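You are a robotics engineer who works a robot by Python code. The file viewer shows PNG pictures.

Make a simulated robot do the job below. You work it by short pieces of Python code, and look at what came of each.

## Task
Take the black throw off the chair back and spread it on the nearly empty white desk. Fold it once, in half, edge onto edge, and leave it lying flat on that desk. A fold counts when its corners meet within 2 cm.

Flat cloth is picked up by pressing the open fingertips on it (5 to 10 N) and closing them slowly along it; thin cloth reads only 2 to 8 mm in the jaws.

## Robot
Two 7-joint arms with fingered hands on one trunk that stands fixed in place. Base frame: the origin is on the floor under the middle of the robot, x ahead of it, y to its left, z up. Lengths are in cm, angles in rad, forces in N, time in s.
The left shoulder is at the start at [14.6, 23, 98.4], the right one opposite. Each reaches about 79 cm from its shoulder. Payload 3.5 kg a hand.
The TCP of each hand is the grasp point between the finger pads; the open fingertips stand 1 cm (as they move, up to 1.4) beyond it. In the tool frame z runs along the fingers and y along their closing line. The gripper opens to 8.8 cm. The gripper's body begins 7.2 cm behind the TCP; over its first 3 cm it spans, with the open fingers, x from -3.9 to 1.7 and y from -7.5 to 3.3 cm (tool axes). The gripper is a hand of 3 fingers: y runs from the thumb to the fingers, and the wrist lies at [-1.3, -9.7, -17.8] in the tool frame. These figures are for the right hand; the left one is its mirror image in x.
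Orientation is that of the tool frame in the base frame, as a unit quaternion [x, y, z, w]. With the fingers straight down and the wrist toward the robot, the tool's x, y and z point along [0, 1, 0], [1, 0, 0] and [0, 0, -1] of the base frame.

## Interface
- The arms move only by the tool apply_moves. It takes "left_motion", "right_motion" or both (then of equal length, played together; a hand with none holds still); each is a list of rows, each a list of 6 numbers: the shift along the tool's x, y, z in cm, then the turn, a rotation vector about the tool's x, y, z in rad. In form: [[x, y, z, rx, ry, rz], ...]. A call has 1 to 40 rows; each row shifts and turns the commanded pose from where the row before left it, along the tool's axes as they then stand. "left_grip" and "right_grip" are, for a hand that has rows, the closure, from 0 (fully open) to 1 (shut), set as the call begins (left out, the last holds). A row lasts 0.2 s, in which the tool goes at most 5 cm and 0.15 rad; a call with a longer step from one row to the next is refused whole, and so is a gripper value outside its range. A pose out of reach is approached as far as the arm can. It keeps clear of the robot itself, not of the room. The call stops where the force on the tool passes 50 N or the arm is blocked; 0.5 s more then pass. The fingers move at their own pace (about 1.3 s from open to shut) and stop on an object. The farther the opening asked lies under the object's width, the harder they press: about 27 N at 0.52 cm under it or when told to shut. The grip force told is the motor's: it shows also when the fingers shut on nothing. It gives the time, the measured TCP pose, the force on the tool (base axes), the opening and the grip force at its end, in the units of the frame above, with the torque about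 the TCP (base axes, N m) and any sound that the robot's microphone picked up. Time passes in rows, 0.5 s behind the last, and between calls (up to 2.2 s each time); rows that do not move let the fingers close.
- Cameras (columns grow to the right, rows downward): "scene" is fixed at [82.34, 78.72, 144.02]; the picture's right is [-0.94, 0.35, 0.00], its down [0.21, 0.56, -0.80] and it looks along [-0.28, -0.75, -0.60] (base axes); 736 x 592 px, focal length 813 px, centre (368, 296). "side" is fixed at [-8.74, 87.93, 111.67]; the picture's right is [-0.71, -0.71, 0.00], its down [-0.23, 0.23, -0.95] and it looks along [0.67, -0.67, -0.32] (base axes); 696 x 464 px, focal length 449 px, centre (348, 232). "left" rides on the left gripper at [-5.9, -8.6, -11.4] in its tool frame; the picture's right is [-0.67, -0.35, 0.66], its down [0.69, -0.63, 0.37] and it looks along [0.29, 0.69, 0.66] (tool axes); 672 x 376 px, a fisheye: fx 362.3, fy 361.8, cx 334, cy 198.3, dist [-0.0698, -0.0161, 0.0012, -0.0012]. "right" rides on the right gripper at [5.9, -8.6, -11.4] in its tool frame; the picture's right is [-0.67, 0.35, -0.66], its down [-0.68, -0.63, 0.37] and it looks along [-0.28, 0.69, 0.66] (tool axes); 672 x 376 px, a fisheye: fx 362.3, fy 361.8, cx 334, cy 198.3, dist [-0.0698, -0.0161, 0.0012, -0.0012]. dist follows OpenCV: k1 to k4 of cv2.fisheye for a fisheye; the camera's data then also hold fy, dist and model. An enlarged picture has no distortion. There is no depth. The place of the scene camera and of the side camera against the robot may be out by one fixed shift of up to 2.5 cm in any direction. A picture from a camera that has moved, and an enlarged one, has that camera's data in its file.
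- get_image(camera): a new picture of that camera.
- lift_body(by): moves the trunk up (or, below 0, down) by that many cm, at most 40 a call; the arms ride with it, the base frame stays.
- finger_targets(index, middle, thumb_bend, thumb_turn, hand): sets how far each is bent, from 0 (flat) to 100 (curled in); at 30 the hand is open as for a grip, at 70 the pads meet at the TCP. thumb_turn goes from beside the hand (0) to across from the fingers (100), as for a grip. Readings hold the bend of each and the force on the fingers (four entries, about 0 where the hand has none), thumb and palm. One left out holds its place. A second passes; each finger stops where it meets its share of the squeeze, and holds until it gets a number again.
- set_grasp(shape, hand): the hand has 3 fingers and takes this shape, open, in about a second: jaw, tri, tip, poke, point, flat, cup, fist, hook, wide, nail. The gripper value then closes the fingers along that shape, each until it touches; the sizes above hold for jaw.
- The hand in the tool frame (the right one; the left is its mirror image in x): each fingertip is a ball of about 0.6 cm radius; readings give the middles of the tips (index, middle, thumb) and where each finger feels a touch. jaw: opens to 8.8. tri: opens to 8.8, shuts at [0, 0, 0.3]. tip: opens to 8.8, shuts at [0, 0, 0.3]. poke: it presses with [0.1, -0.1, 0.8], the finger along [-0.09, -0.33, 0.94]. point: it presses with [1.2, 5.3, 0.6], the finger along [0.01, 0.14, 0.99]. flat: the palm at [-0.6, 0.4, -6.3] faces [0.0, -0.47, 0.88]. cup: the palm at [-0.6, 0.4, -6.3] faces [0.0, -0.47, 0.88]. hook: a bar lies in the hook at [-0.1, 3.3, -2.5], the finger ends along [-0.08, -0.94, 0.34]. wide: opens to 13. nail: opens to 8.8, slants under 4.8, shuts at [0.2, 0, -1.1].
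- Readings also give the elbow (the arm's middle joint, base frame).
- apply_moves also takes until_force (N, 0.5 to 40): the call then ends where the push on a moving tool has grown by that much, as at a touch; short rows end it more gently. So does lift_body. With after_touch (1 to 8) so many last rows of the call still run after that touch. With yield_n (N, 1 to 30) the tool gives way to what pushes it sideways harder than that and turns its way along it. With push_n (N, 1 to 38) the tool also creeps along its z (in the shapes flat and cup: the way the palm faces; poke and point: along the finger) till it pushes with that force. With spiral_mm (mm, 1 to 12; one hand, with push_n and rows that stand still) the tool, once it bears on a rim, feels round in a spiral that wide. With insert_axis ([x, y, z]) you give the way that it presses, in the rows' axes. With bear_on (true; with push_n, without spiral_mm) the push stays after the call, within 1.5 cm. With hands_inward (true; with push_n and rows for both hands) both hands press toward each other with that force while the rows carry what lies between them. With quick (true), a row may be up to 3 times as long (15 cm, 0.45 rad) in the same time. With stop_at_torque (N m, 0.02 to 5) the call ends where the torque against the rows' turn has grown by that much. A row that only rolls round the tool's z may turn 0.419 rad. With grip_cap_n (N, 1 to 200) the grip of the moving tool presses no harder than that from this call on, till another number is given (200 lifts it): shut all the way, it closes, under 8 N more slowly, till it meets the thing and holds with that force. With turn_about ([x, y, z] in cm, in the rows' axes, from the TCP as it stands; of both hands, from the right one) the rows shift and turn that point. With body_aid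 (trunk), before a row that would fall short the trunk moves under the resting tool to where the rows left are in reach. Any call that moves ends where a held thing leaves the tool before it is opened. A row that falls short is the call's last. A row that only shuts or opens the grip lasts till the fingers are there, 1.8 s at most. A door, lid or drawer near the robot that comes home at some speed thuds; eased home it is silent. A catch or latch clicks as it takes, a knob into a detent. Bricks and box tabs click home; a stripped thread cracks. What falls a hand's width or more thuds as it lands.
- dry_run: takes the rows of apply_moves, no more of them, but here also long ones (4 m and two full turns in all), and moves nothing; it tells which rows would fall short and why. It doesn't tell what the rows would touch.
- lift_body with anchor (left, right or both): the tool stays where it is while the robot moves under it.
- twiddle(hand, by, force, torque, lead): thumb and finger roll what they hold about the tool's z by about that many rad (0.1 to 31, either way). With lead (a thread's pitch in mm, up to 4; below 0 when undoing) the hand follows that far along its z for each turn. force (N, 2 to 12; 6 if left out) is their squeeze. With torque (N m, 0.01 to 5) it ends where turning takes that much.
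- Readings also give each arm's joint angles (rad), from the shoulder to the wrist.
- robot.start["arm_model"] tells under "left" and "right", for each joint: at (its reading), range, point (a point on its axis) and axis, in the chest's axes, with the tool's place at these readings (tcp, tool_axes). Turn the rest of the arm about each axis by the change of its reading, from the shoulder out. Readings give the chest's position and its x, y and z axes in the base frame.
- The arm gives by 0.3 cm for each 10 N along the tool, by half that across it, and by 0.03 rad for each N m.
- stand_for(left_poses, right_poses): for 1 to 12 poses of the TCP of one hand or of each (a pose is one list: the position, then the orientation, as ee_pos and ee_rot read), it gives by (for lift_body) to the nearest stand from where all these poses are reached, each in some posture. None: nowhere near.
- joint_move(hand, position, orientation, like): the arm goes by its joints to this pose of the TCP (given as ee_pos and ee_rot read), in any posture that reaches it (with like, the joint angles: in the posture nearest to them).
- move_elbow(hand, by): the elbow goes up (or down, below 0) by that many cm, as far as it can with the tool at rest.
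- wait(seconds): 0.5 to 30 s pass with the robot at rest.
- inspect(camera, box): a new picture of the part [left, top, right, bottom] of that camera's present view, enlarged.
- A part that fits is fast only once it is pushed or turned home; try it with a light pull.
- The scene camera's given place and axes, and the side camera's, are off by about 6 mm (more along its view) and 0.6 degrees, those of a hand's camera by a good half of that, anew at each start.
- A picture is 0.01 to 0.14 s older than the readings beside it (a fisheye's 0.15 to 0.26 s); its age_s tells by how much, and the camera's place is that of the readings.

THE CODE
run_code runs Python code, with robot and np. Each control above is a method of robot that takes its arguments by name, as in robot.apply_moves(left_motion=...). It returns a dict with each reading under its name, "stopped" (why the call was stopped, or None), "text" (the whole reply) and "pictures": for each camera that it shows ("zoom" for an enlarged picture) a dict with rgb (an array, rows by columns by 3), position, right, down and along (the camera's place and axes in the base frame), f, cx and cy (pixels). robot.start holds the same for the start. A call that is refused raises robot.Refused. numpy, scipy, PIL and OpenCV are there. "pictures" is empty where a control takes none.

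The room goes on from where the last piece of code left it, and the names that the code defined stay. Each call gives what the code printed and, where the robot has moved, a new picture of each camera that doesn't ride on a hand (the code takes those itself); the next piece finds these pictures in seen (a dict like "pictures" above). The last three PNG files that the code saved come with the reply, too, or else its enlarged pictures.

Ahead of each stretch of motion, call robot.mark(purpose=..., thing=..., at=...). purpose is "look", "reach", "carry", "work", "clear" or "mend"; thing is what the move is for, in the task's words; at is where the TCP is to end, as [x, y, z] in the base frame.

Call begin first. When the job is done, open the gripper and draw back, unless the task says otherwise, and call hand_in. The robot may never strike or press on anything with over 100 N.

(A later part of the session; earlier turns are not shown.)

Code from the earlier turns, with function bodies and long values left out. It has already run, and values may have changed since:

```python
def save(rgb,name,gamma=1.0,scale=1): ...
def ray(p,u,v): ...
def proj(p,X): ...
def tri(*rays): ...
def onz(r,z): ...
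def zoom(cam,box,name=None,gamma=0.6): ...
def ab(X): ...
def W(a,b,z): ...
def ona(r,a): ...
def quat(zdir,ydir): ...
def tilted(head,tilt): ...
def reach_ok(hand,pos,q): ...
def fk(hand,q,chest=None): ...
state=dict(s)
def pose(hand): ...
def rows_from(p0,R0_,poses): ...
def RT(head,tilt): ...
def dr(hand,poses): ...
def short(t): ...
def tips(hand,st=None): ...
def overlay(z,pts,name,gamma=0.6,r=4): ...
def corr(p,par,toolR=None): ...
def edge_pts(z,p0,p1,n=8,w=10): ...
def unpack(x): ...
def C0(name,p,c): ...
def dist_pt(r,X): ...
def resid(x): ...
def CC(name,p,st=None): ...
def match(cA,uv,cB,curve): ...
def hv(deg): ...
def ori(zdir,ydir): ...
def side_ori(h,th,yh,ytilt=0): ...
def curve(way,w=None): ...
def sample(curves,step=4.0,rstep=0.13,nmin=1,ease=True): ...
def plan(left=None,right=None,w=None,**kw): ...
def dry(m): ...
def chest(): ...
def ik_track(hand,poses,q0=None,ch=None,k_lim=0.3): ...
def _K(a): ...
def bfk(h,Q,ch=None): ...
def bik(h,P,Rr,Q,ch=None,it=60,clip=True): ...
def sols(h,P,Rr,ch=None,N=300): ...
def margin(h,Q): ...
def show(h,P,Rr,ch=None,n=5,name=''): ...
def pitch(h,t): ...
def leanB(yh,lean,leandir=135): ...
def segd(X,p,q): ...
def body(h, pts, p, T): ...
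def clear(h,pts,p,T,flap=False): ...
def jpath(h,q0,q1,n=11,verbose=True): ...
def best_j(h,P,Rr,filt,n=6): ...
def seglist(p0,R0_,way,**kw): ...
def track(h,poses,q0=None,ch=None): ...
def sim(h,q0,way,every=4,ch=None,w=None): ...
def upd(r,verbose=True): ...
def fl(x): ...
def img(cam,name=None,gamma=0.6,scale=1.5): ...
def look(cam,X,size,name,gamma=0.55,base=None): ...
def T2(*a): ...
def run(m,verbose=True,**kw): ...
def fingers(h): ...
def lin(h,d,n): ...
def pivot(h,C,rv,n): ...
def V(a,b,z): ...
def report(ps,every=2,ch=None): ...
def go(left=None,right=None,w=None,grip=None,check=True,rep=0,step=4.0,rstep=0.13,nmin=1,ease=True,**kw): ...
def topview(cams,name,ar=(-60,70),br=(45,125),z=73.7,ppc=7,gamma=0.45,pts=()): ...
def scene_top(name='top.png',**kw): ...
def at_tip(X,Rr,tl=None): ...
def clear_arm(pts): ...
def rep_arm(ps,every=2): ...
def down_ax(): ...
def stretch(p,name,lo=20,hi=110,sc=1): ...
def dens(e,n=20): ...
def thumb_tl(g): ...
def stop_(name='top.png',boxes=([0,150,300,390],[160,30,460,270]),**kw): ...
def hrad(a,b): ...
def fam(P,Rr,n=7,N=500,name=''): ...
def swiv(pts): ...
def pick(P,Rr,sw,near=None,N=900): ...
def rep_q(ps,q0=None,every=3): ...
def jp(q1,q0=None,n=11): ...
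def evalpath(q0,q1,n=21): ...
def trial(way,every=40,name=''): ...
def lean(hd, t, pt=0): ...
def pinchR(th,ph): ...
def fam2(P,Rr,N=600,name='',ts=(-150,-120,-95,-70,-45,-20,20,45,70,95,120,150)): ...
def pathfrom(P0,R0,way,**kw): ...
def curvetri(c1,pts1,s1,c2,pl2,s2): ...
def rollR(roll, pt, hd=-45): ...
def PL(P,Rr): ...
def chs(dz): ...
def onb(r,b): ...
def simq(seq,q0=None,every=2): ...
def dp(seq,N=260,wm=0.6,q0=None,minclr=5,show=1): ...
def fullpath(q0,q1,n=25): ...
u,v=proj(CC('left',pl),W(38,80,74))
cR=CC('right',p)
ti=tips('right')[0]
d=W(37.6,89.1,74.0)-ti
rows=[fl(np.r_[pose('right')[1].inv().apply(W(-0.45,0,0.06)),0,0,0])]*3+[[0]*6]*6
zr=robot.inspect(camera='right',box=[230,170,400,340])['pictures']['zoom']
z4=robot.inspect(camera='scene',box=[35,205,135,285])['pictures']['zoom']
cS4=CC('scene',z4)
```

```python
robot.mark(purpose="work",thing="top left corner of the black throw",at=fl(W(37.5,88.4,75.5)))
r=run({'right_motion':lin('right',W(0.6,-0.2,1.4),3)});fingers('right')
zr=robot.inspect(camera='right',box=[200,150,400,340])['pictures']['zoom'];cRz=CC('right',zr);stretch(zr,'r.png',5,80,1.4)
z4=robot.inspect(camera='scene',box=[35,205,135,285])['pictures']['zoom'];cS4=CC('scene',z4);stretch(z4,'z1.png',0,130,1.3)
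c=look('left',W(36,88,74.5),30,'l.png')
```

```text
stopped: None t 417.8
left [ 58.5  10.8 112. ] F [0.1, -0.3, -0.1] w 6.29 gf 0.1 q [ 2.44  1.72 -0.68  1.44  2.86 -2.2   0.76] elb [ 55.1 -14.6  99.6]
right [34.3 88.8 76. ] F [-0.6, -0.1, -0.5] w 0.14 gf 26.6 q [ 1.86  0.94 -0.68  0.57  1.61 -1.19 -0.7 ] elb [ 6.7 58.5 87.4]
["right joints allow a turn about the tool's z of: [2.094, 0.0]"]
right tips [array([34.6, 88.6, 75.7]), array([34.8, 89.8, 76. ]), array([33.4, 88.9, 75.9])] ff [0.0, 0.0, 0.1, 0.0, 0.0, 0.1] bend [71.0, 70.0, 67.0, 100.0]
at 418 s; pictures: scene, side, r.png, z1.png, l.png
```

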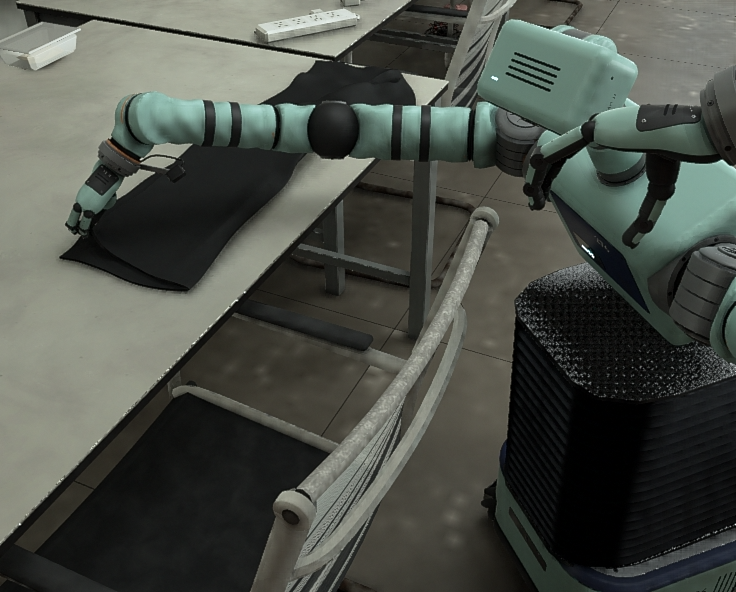

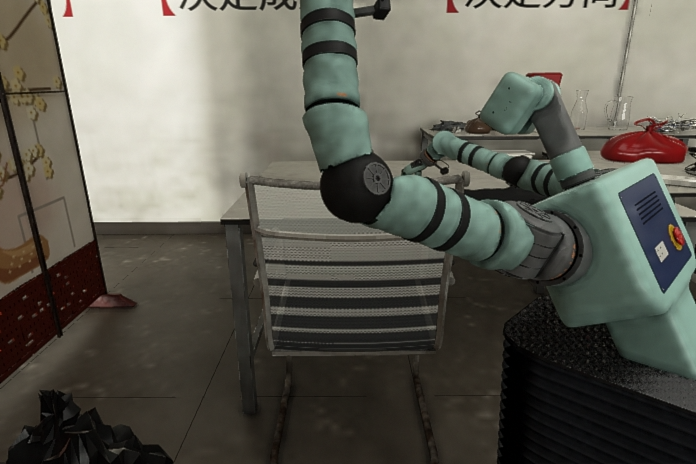

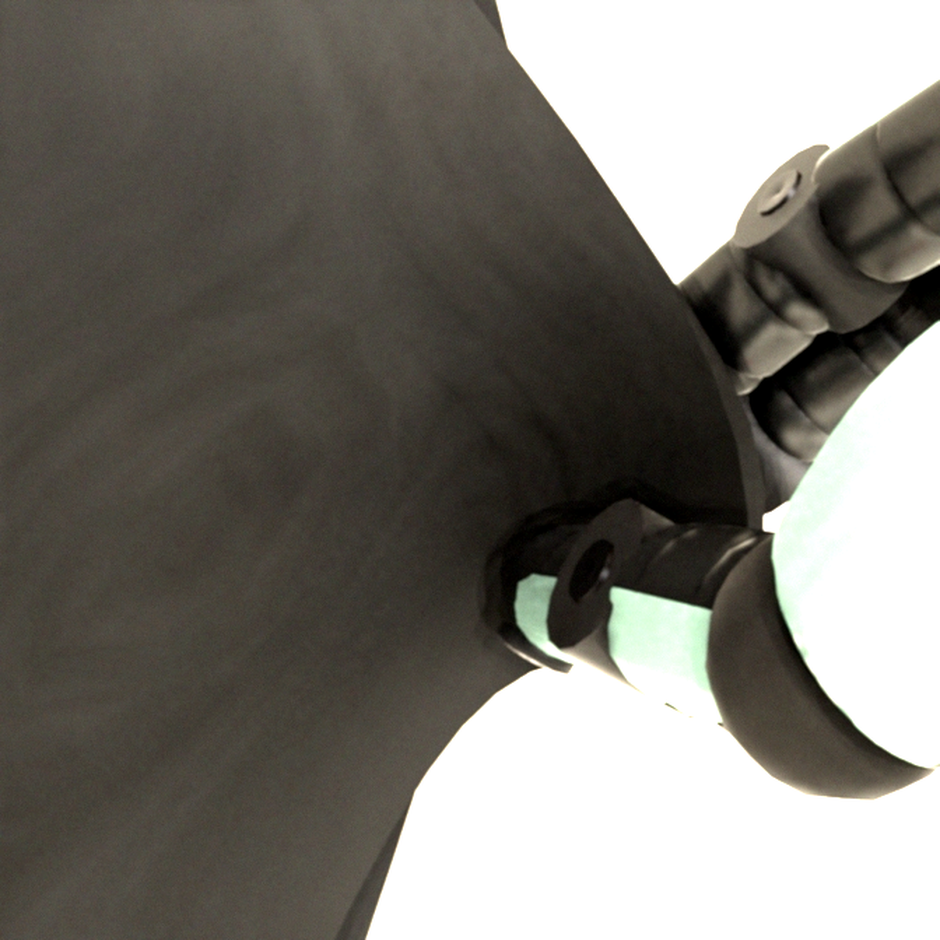

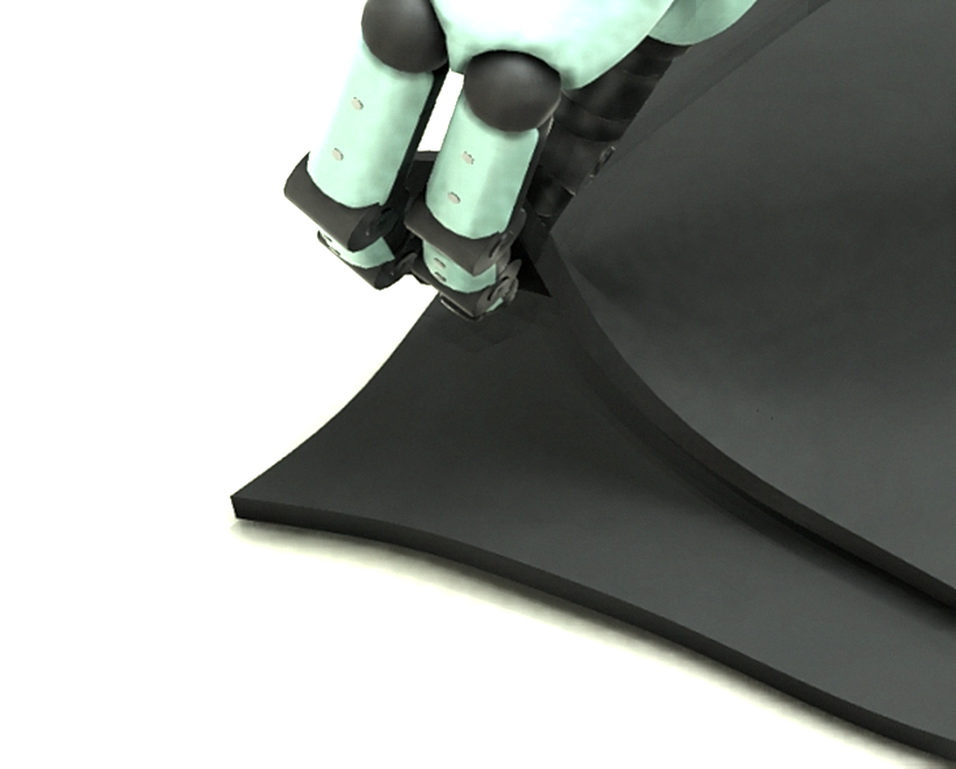

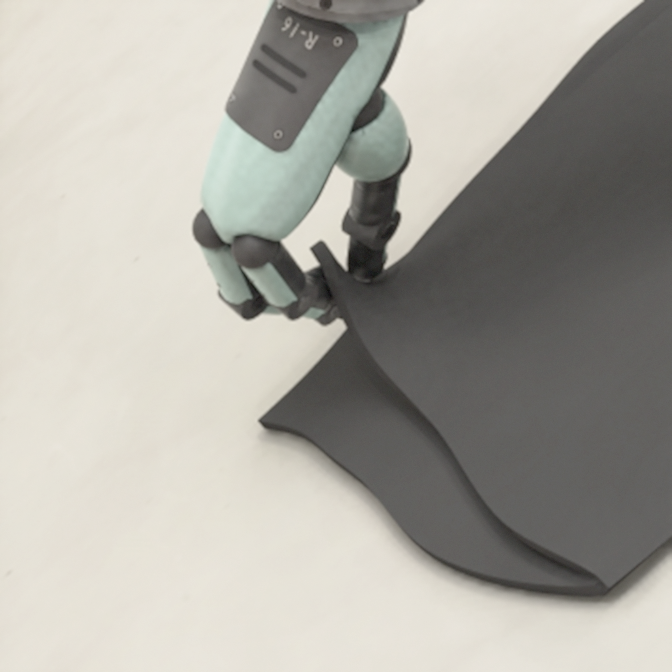

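```python
cL=c
curvetri(cS4,[(232,496),(300,446),(350,402),(400,345),(438,297)],1.3,cL,[(259,423),(300,382),(330,351),(349,329),(365,310)],1.0)
z5=robot.inspect(camera='scene',box=[58,215,118,265])['pictures']['zoom'];stretch(z5,'z2.png',0,70,1.3)
c2=look('left',W(35,89,75),14,'l.png')
zs=look('side',W(35,89,75),70,'s.png')
```

```text
(232, 496) (array([37.6, 92. , 72.4]), [0.0, 0.0]) [288. 394.]
(300, 446) (array([36.2, 91.8, 72.6]), [0.0, 0.0]) [318. 364.]
(350, 402) (array([34.9, 91.8, 72.7]), [0.0, 0.0]) [343. 336.]
(400, 345) (array([33.8, 91.5, 73.2]), [0.12, 0.12]) [365. 310.]
(438, 297) (array([34. , 90.2, 74.2]), [0.45, 0.45]) [364. 311.]
at 418 s; pictures: z2.png, l.png, s.png
```

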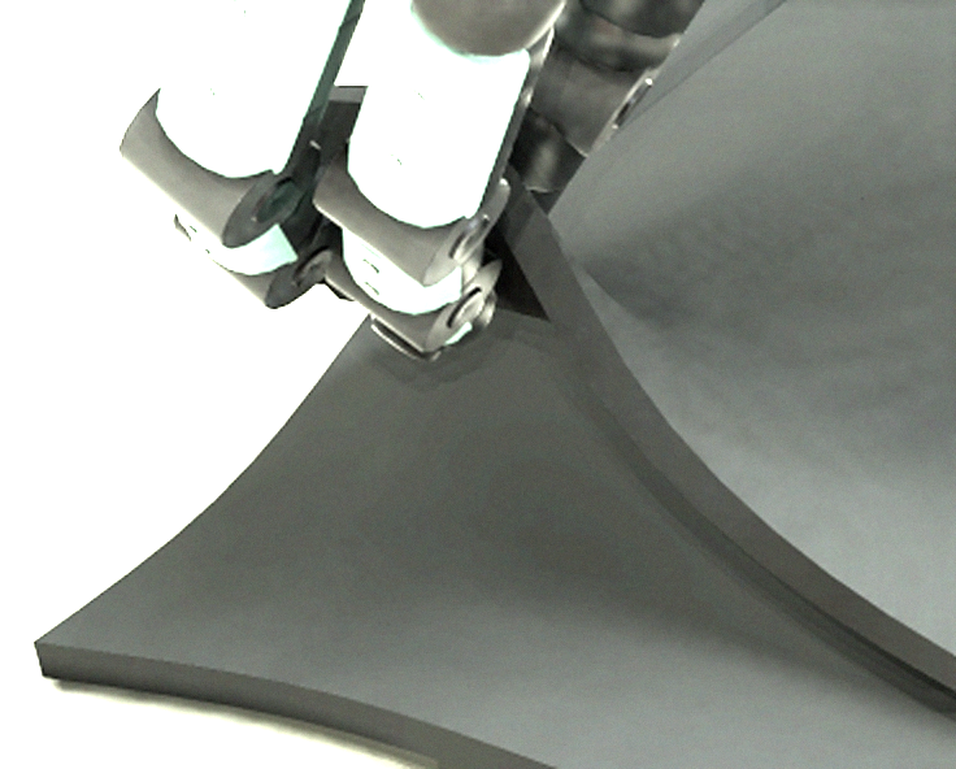

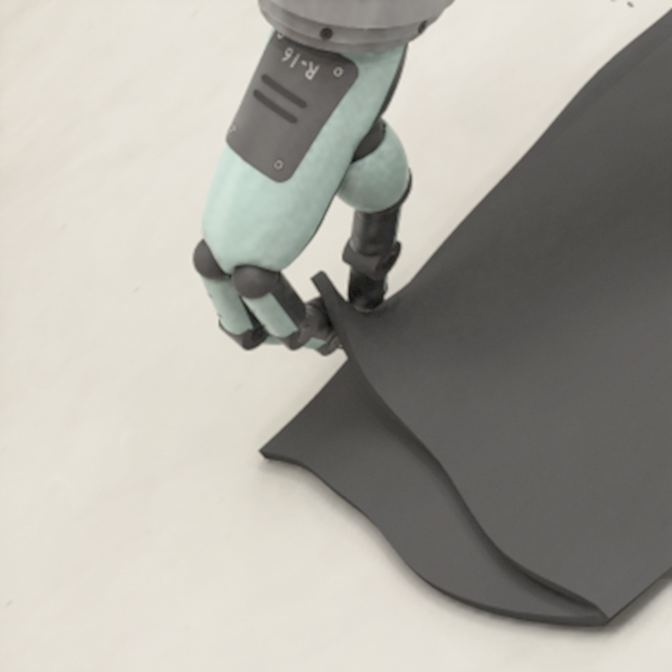

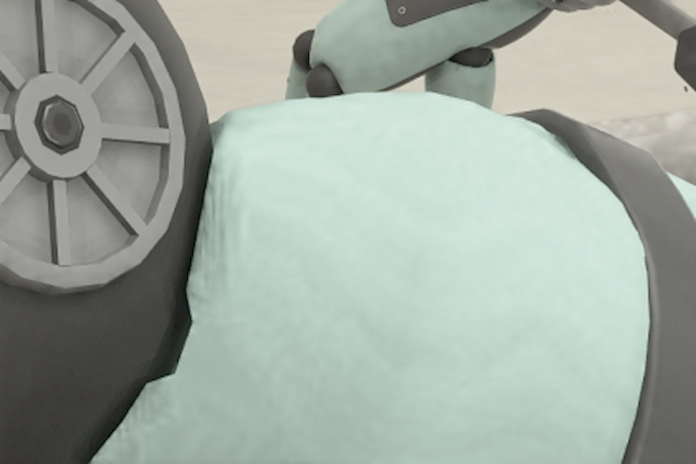

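```python
robot.mark(purpose="mend",thing="top left corner of the black throw",at=fl(W(33.9,89,75.6)))
r=run({'right_motion':lin('right',W(-0.5,0.2,-0.45),2)+[[0]*6]*2},right_grip=0.84);fingers('right')
z5=robot.inspect(camera='scene',box=[48,215,118,272])['pictures']['zoom'];stretch(z5,'z2.png',0,90,1.3)
c2=look('left',W(35,89,75),14,'l.png')
zr=robot.inspect(camera='right',box=[200,150,400,340])['pictures']['zoom'];cRz=CC('right',zr);stretch(zr,'r.png',5,80,1.4)
```

```text
stopped: None t 418.9
left [ 58.6  10.8 111.9] F [0.9, 0.0, 0.5] w 6.29 gf 0.1 q [ 2.44  1.72 -0.68  1.44  2.86 -2.2   0.76] elb [ 55.1 -14.6  99.6]
right [33.7 89.1 75.5] F [0.4, 0.0, 0.9] w 1.38 gf 0.1 q [ 1.85  0.95 -0.67  0.56  1.62 -1.18 -0.72] elb [ 6.7 58.5 87. ]
["right joints allow a turn about the tool's z of: [2.094, 0.0]"]
right tips [array([34.9, 88.8, 75. ]), array([35.1, 90. , 75.7]), array([32.3, 89.3, 75.4])] ff [0.0, 0.1, 0.0, 0.0, 0.0, 0.0] bend [63.0, 63.0, 64.0, 100.0]
at 419 s; pictures: scene, side, z2.png, l.png, r.png
```

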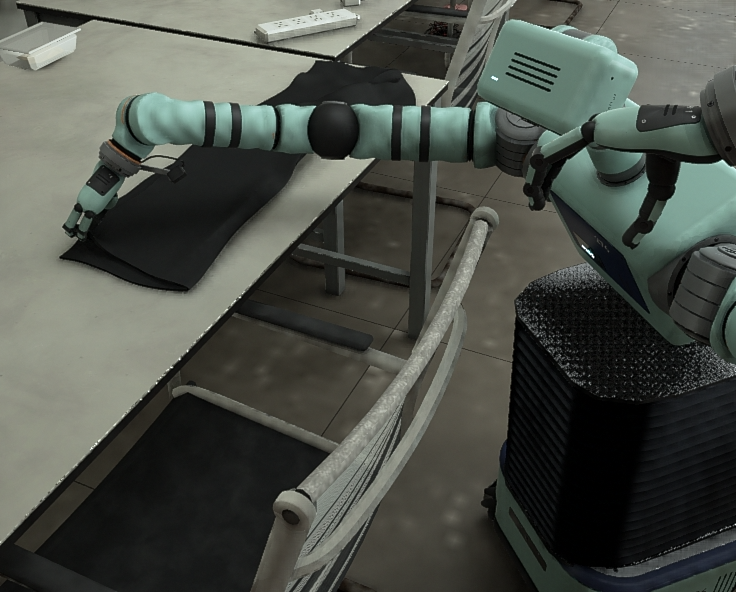

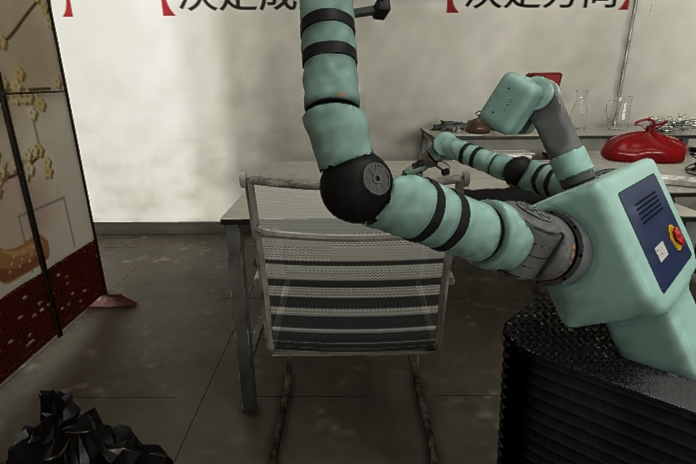

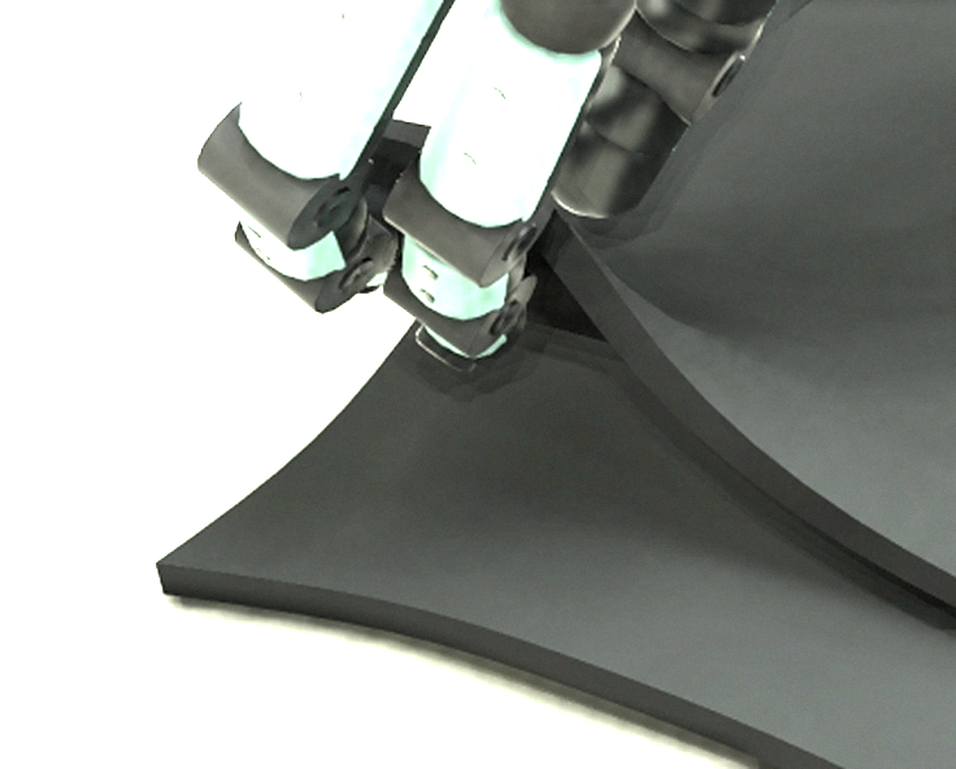

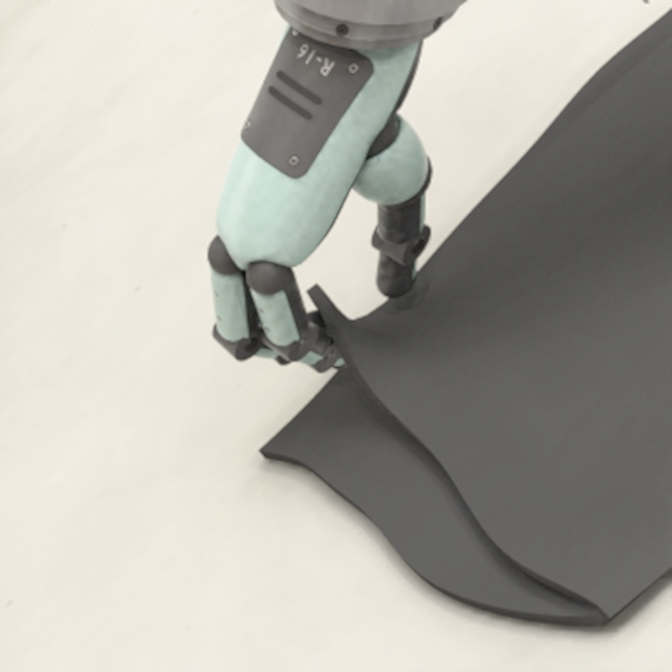

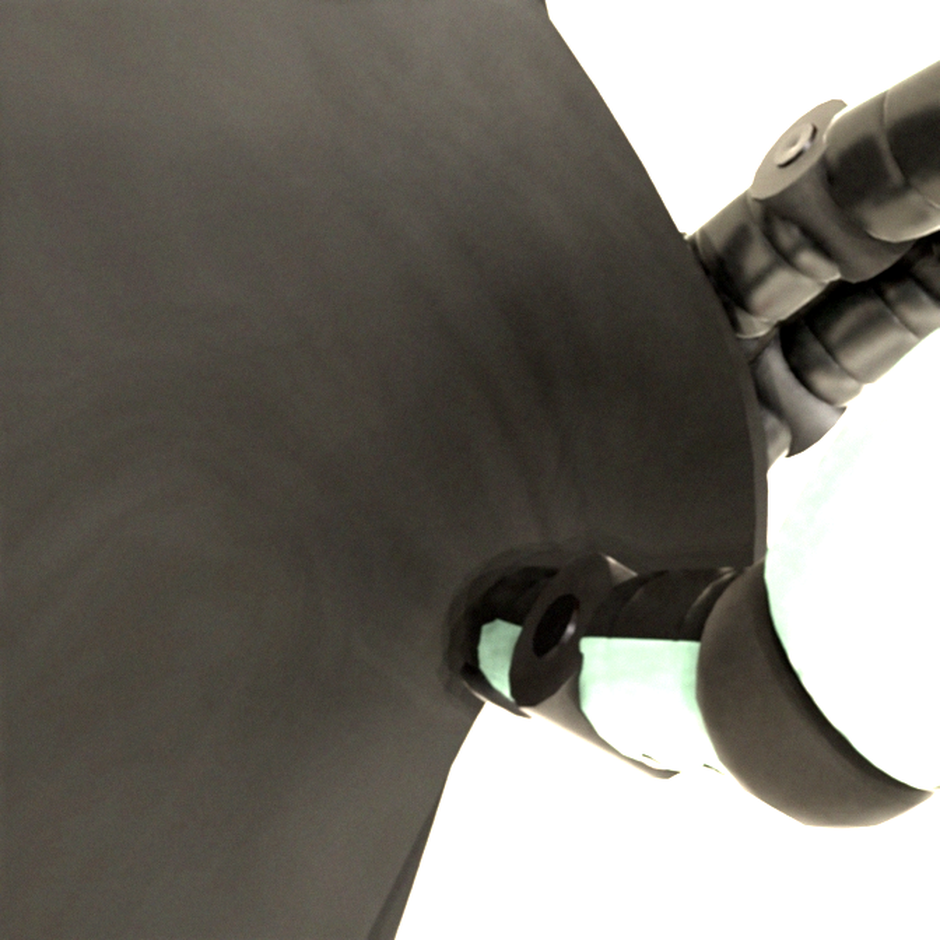

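```python
r=run({'right_motion':lin('right',W(0.7,-0.1,0.9),3)});fingers('right')
z5=robot.inspect(camera='scene',box=[48,215,118,272])['pictures']['zoom'];stretch(z5,'z2.png',0,90,1.3)
c2=look('left',W(35,89,75),14,'l.png')
zr=robot.inspect(camera='right',box=[200,150,400,340])['pictures']['zoom'];cRz=CC('right',zr);stretch(zr,'r.png',5,80,1.4)
```

```text
stopped: None t 420.0
left [ 58.5  10.8 111.9] F [0.3, -0.8, -0.6] w 6.29 gf 0.1 q [ 2.44  1.72 -0.68  1.44  2.86 -2.2   0.76] elb [ 55.1 -14.6  99.6]
right [34.5 88.9 76.3] F [-0.3, 0.3, -0.3] w 1.43 gf 0.0 q [ 1.89  0.92 -0.67  0.52  1.61 -1.19 -0.73] elb [ 7.5 57.9 87.9]
["right joints allow a turn about the tool's z of: [2.094, 0.0]"]
right tips [array([35.7, 88.7, 75.8]), array([35.8, 89.9, 76.5]), array([33.1, 89.1, 76.2])] ff [0.0, 0.0, 0.0, 0.0, 0.0, 0.1] bend [63.0, 64.0, 63.0, 100.0]
at 420 s; pictures: scene, side, z2.png, l.png, r.png
```

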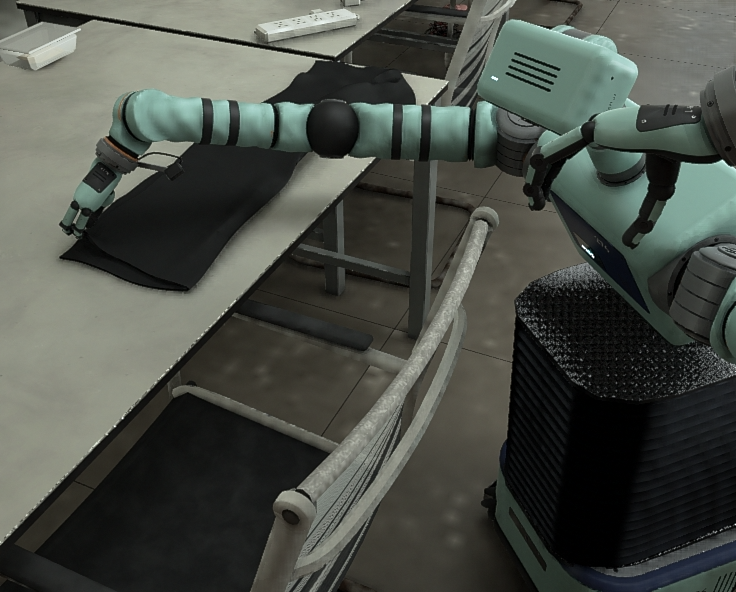

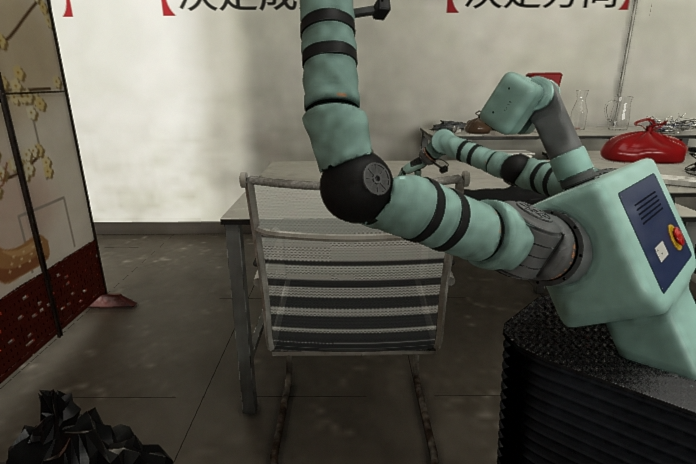

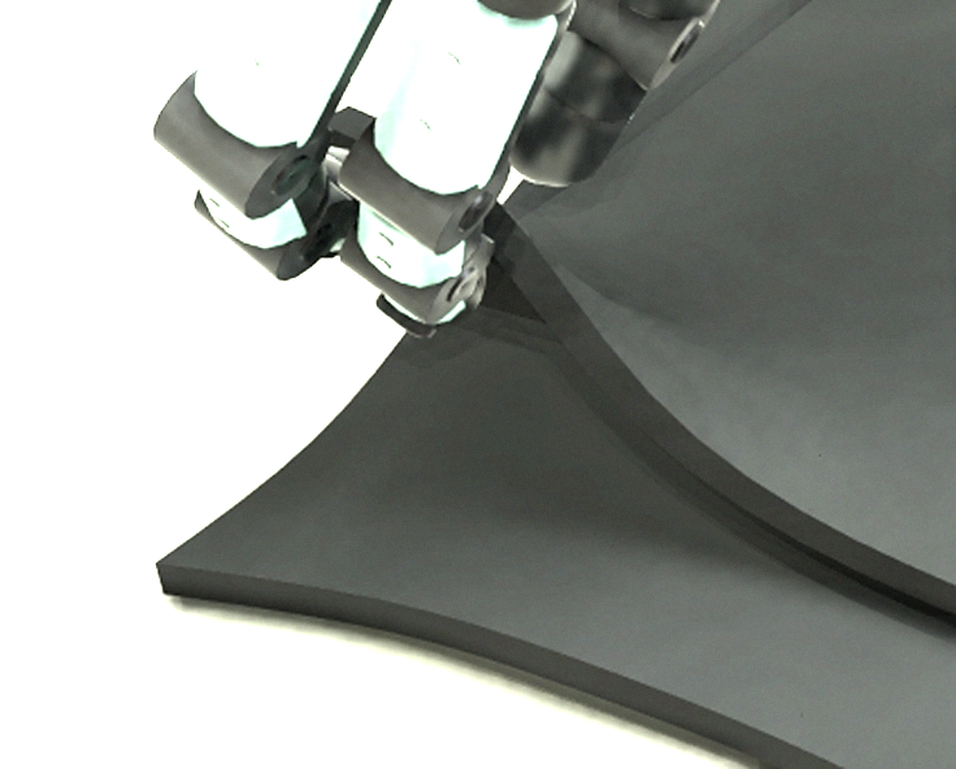

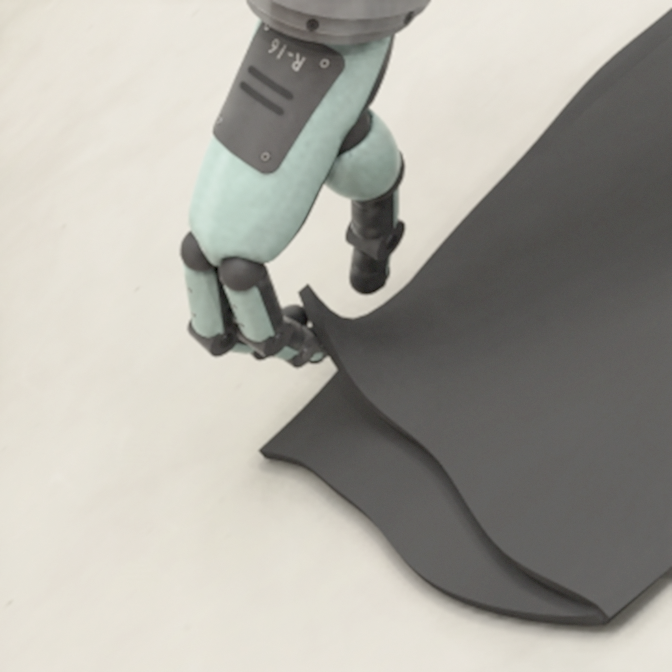

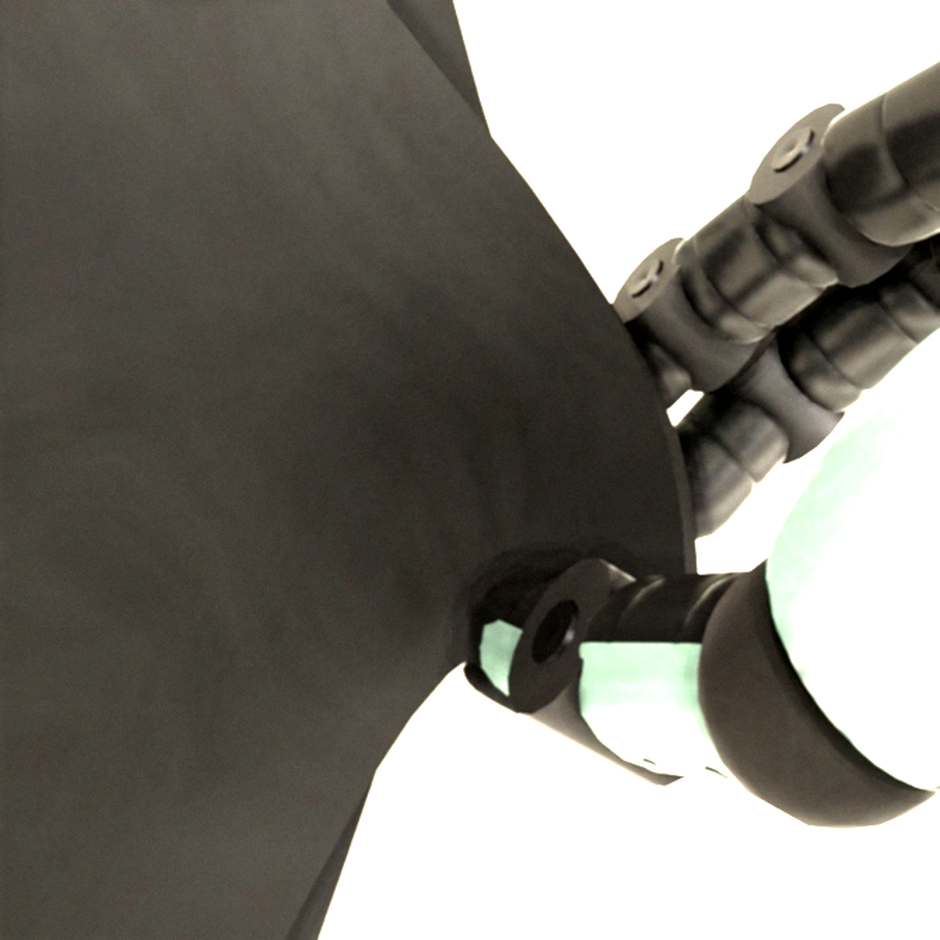

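```python
r=run({'right_motion':lin('right',W(0.3,0,0.2),2)+[[0]*6]*5},right_grip=1.0);fingers('right')
zr=robot.inspect(camera='right',box=[200,150,400,340])['pictures']['zoom'];cRz=CC('right',zr);stretch(zr,'r.png',5,80,1.4)
robot.mark(purpose="work",thing="top left corner of the black throw",at=fl(W(38.8,88.4,76)))
m,ps=plan(right=[(W(36.8,88.6,76.6),lean(42,-32,4))],step=0.7);dry(m)
r=run(m);fingers('right')
z5=robot.inspect(camera='scene',box=[40,210,120,275])['pictures']['zoom'];cS5=CC('scene',z5);stretch(z5,'z2.png',0,90,1.3)
c2=look('left',W(36,88,75),14,'l.png')
```

```text
stopped: None t 421.4
left [ 58.6  10.8 111.9] F [0.1, -0.1, -0.4] w 6.29 gf 0.1 q [ 2.44  1.72 -0.68  1.44  2.86 -2.2   0.76] elb [ 55.1 -14.6  99.6]
right [34.9 89.  76.6] F [-0.4, -0.4, 0.0] w 0.0 gf 27.4 q [ 1.91  0.91 -0.67  0.48  1.61 -1.19 -0.75] elb [ 8.1 57.8 88.4]
["right joints allow a turn about the tool's z of: [1.92, 0.0]"]
right tips [array([35. , 88.6, 76.1]), array([35.2, 90. , 76.7]), array([34.1, 89.1, 76.4])] ff [0.1, 0.1, 0.0, 0.1, 0.0, 0.1] bend [71.0, 71.0, 70.0, 100.0]
4 rows: ['every row is in reach']
stopped: None t 422.7
left [ 58.5  10.8 111.9] F [0.5, -0.1, -0.3] w 6.29 gf 0.0 q [ 2.44  1.72 -0.68  1.44  2.86 -2.2   0.76] elb [ 55.1 -14.6  99.6]
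right [36.7 88.6 76.6] F [-0.3, -0.7, -0.3] w 0.0 gf 27.1 q [ 1.84  0.93 -0.67  0.62  1.56 -1.07 -0.68] elb [ 7.  58.2 86.6]
["right joints allow a turn about the tool's z of: [1.92, 0.0]"]
right tips [array([36.8, 88.3, 76. ]), array([37. , 89.6, 76.8]), array([35.9, 88.7, 76.3])] ff [0.1, 0.0, 0.0, 0.1, 0.0, 0.1] bend [71.0, 70.0, 70.0, 100.0]
at 423 s; pictures: scene, side, r.png, z2.png, l.png
```

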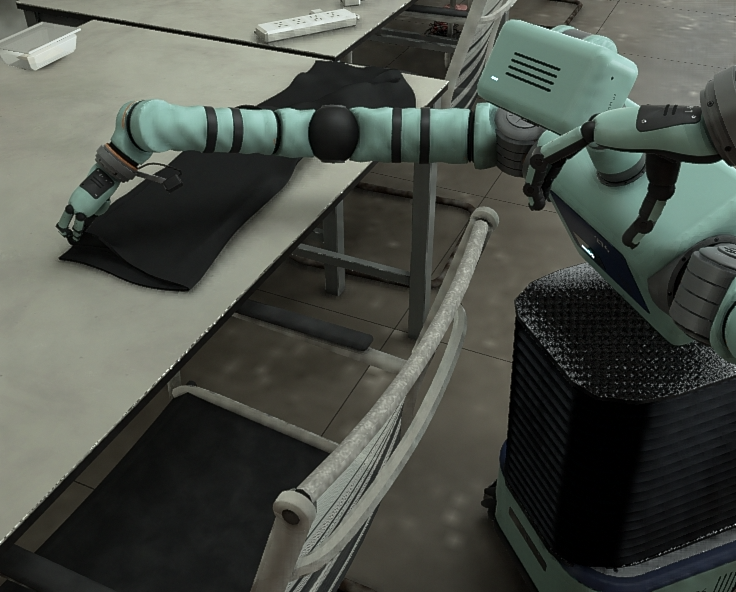

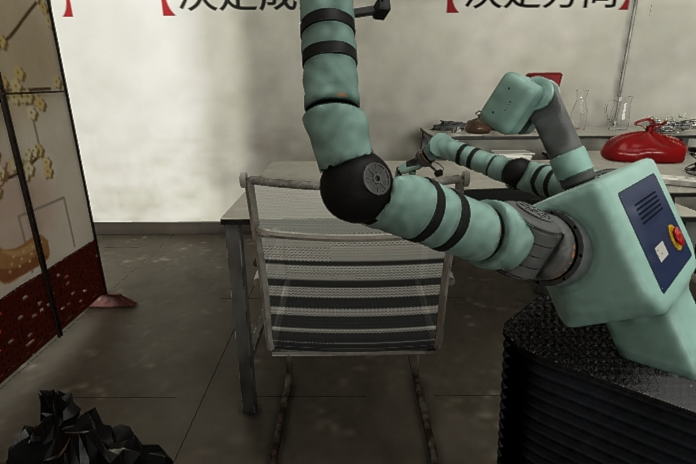

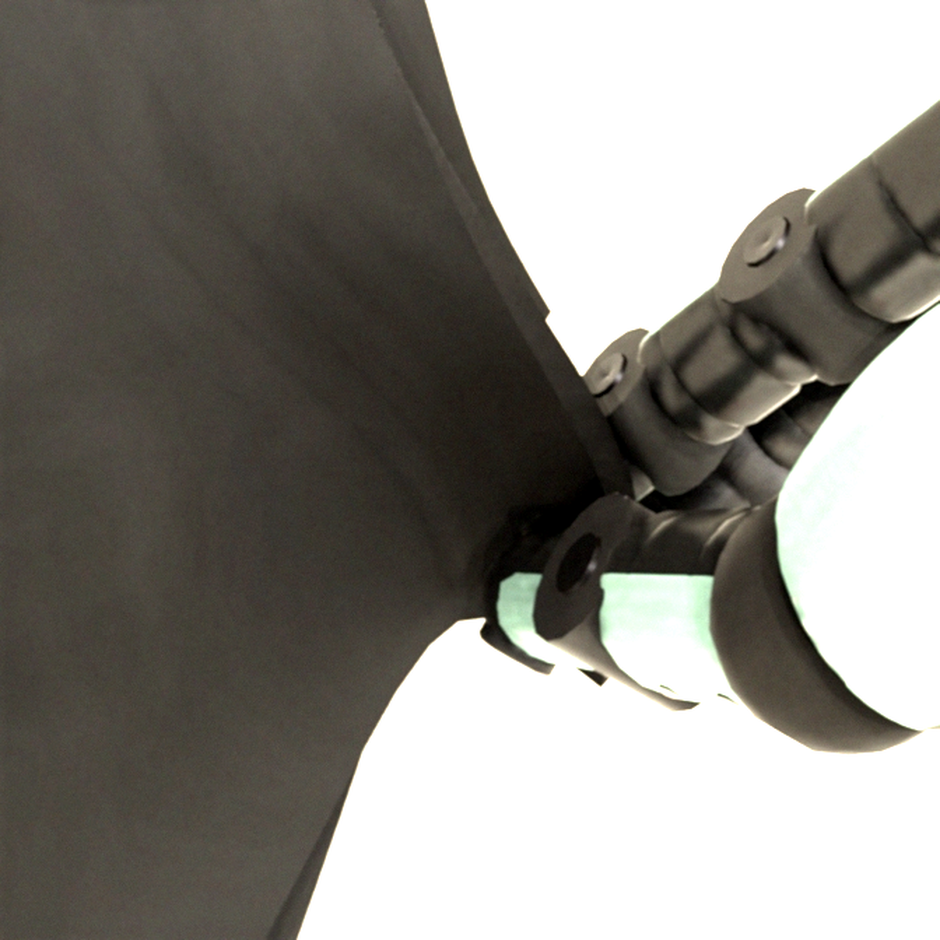

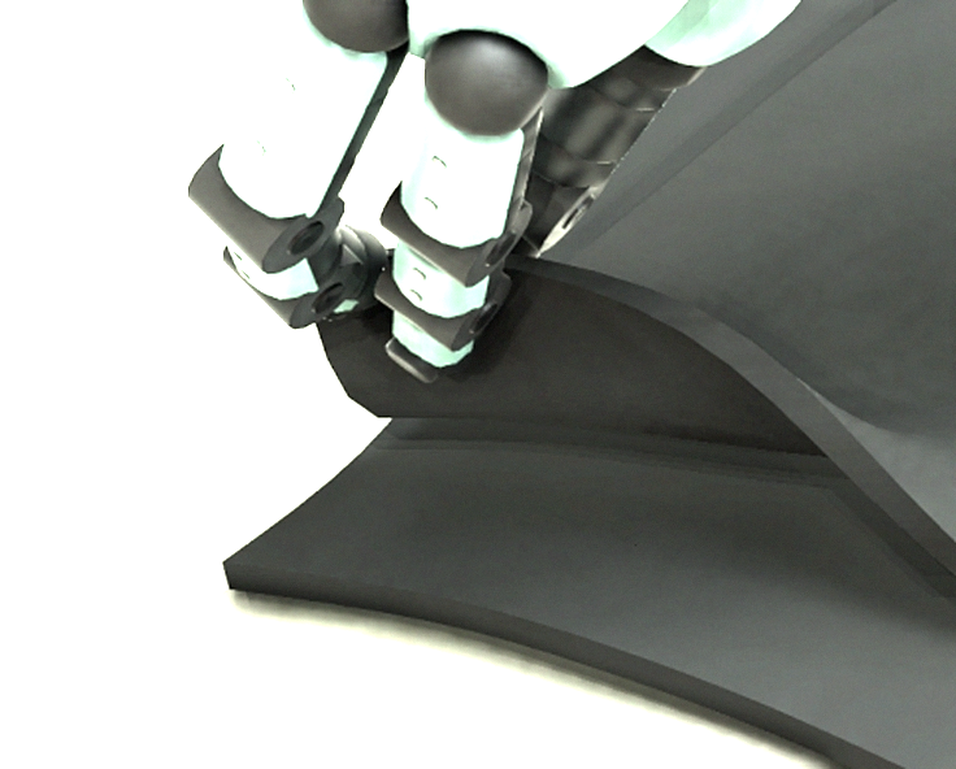

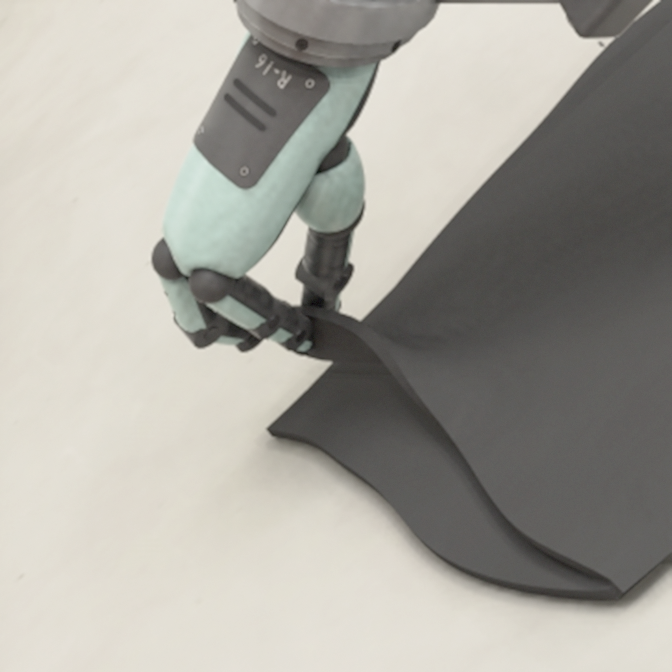

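```python
m,ps=plan(right=[(W(40.6,88.6,76.0),lean(38,-33,13))],step=0.7);dry(m);rep_q(ps,every=4)
r=run(m);fingers('right')
z5=robot.inspect(camera='scene',box=[30,210,130,290])['pictures']['zoom'];cS5=CC('scene',z5);stretch(z5,'z2.png',0,90,1.3)
c2=look('left',W(36,84,75),40,'l.png')
cs=stop_()
```

```text
7 rows: ['every row is in reach']
3 [39.  88.6 76.3] el [ 9. 58. 86.] sw123 [ 1.85  0.86 -0.63  0.51  1.58 -0.94 -0.83] e0.0 desk 7.3 chair 13.9
6 [40.6 88.6 76. ] el [10. 57. 86.] sw126 [ 1.85  0.82 -0.59  0.45  1.61 -0.85 -0.93] e0.0 desk 7.1 chair 13.0
stopped: None t 424.5
left [ 58.5  10.8 111.9] F [0.0, 0.1, 0.6] w 6.29 gf 0.1 q [ 2.44  1.72 -0.68  1.44  2.86 -2.2   0.76] elb [ 55.1 -14.6  99.6]
right [40.6 88.6 76. ] F [-0.7, -0.3, 0.0] w 0.0 gf 27.1 q [ 1.82  0.86 -0.6   0.55  1.58 -0.86 -0.86] elb [ 8.6 57.8 85.3]
["right joints allow a turn about the tool's z of: [0.175, 0.0]"]
right tips [array([40.8, 88.3, 75.5]), array([40.9, 89.5, 76.3]), array([39.9, 88.8, 75.6])] ff [0.0, 0.0, 0.0, 0.1, 0.0, 0.0] bend [71.0, 70.0, 70.0, 100.0]
at 425 s; pictures: scene, side, z2.png, l.png, top.png
```

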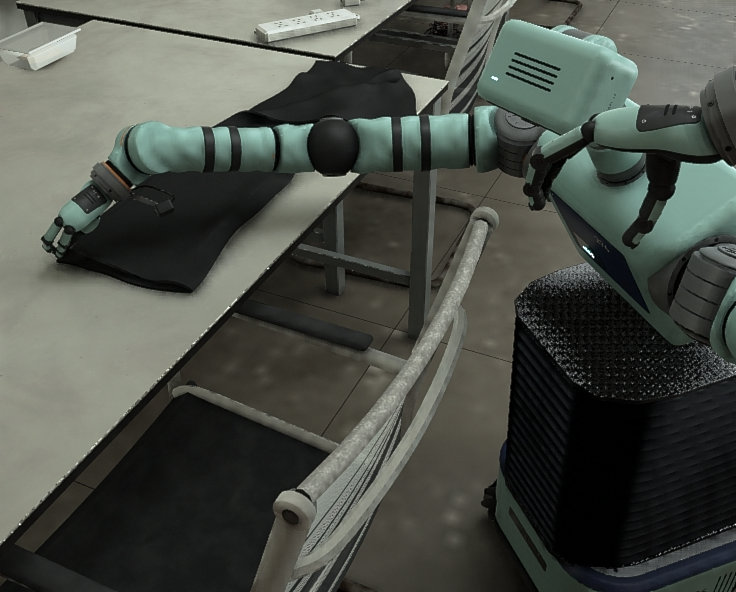

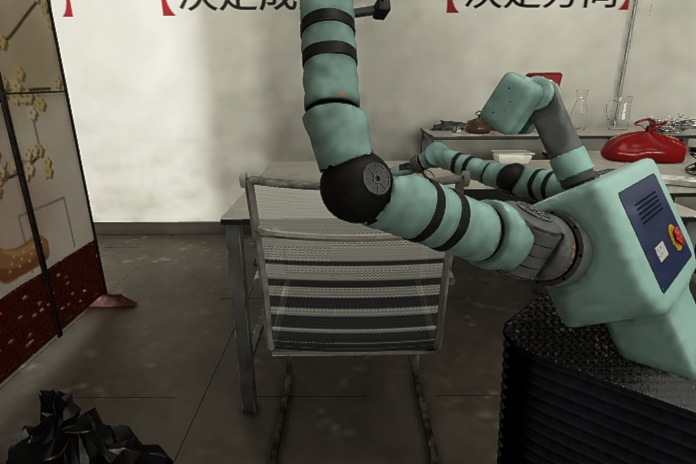

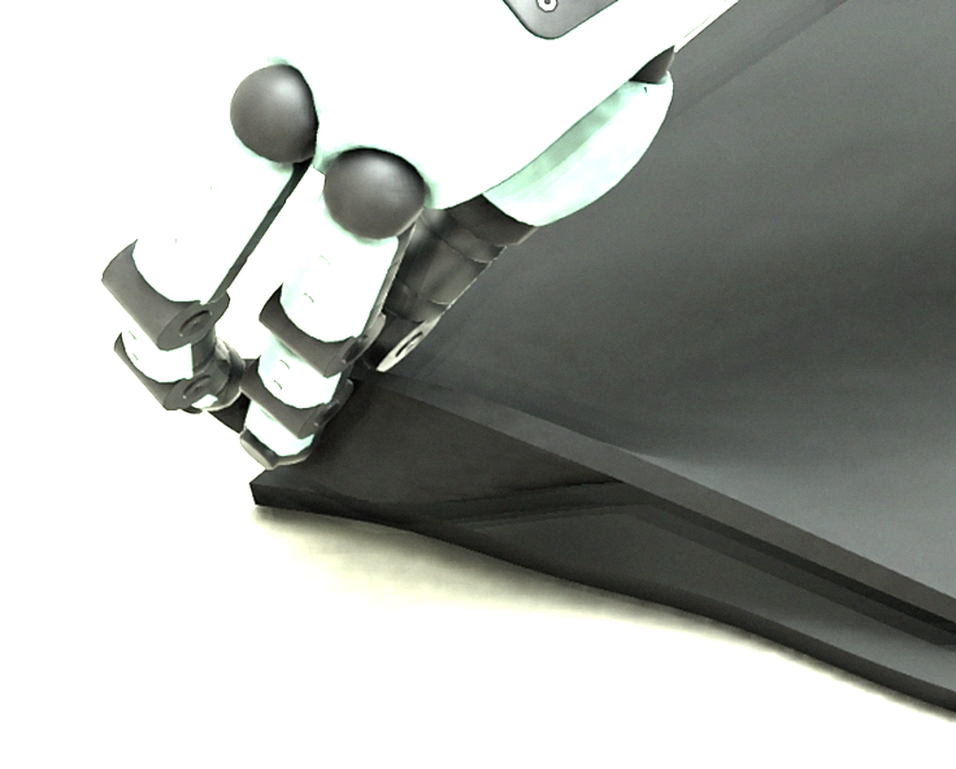

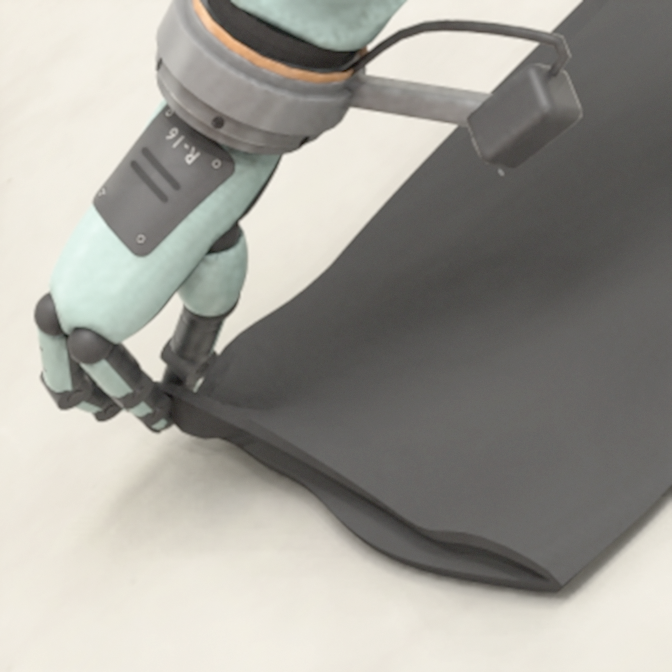

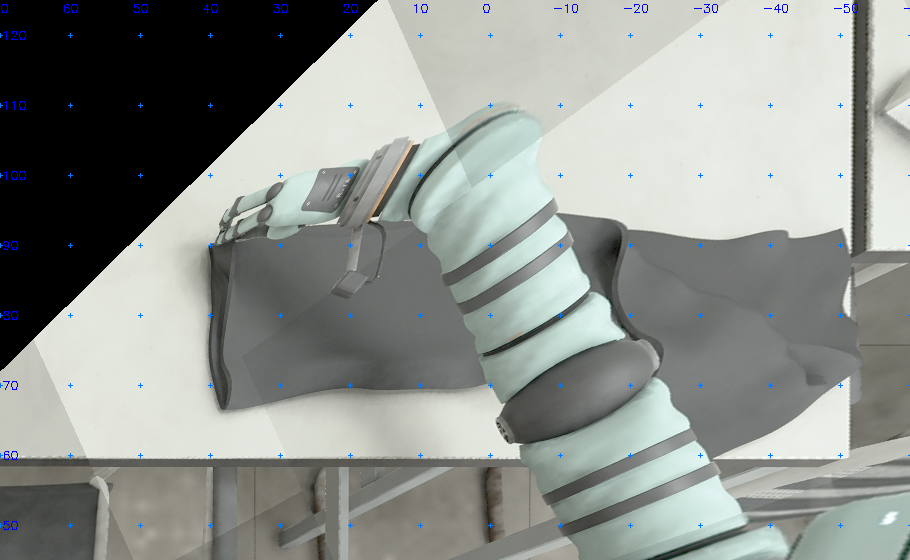

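```python
r=run({'right_motion':lin('right',W(-0.7,0,-0.35),2)});fingers('right')
robot.mark(purpose="clear",thing="top left corner of the black throw",at=fl(W(39,87,80)))
r=run({'right_motion':lin('right',W(0.5,0,1.2),3)+lin('right',W(-0.5,-1.0,3.0),3)},right_grip=0.65);fingers('right')
z5=robot.inspect(camera='scene',box=[30,210,130,290])['pictures']['zoom'];cS5=CC('scene',z5);stretch(z5,'z2.png',0,110,1.3)
cL=look('left',W(36,84,75),40,'l.png')
zr=robot.inspect(camera='right',box=[150,150,400,376])['pictures']['zoom'];cRz=CC('right',zr);stretch(zr,'r.png',5,80,1.4)
```

```text
stopped: None t 425.2
left [ 58.5  10.7 111.9] F [-0.9, 0.8, -0.1] w 6.29 gf 0.0 q [ 2.44  1.72 -0.68  1.44  2.86 -2.2   0.76] elb [ 55.1 -14.6  99.6]
right [39.9 88.7 75.6] F [0.8, 1.0, 0.9] w 0.0 gf 27.1 q [ 1.78  0.88 -0.59  0.6   1.58 -0.86 -0.83] elb [ 7.5 58.  85.1]
["right joints allow a turn about the tool's z of: [0.175, 0.0]"]
right tips [array([40.1, 88.5, 75.1]), array([40.2, 89.6, 75.8]), array([39.1, 88.8, 75.1])] ff [0.0, 0.0, 0.1, 0.1, 0.1, 0.0] bend [71.0, 71.0, 70.0, 100.0]
stopped: None t 427.4
left [ 58.5  10.8 111.9] F [-0.1, 0.7, 1.3] w 6.29 gf 0.1 q [ 2.44  1.72 -0.68  1.44  2.86 -2.2   0.76] elb [ 55.1 -14.6  99.6]
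right [39.9 87.5 79.9] F [-0.3, -1.4, -0.3] w 3.18 gf 0.2 q [ 1.82  0.93 -0.61  0.7   1.55 -0.94 -0.69] elb [ 6.8 58.2 86.2]
["right joints allow a turn about the tool's z of: [1.92, -0.175]"]
right tips [array([42.1, 87.2, 79.9]), array([42. , 88.4, 80.7]), array([37.8, 87.7, 79.2])] ff [0.0, 0.1, 0.1, 0.0, 0.0, 0.1] bend [56.0, 56.0, 56.0, 100.0]
at 427 s; pictures: scene, side, z2.png, l.png, r.png
```

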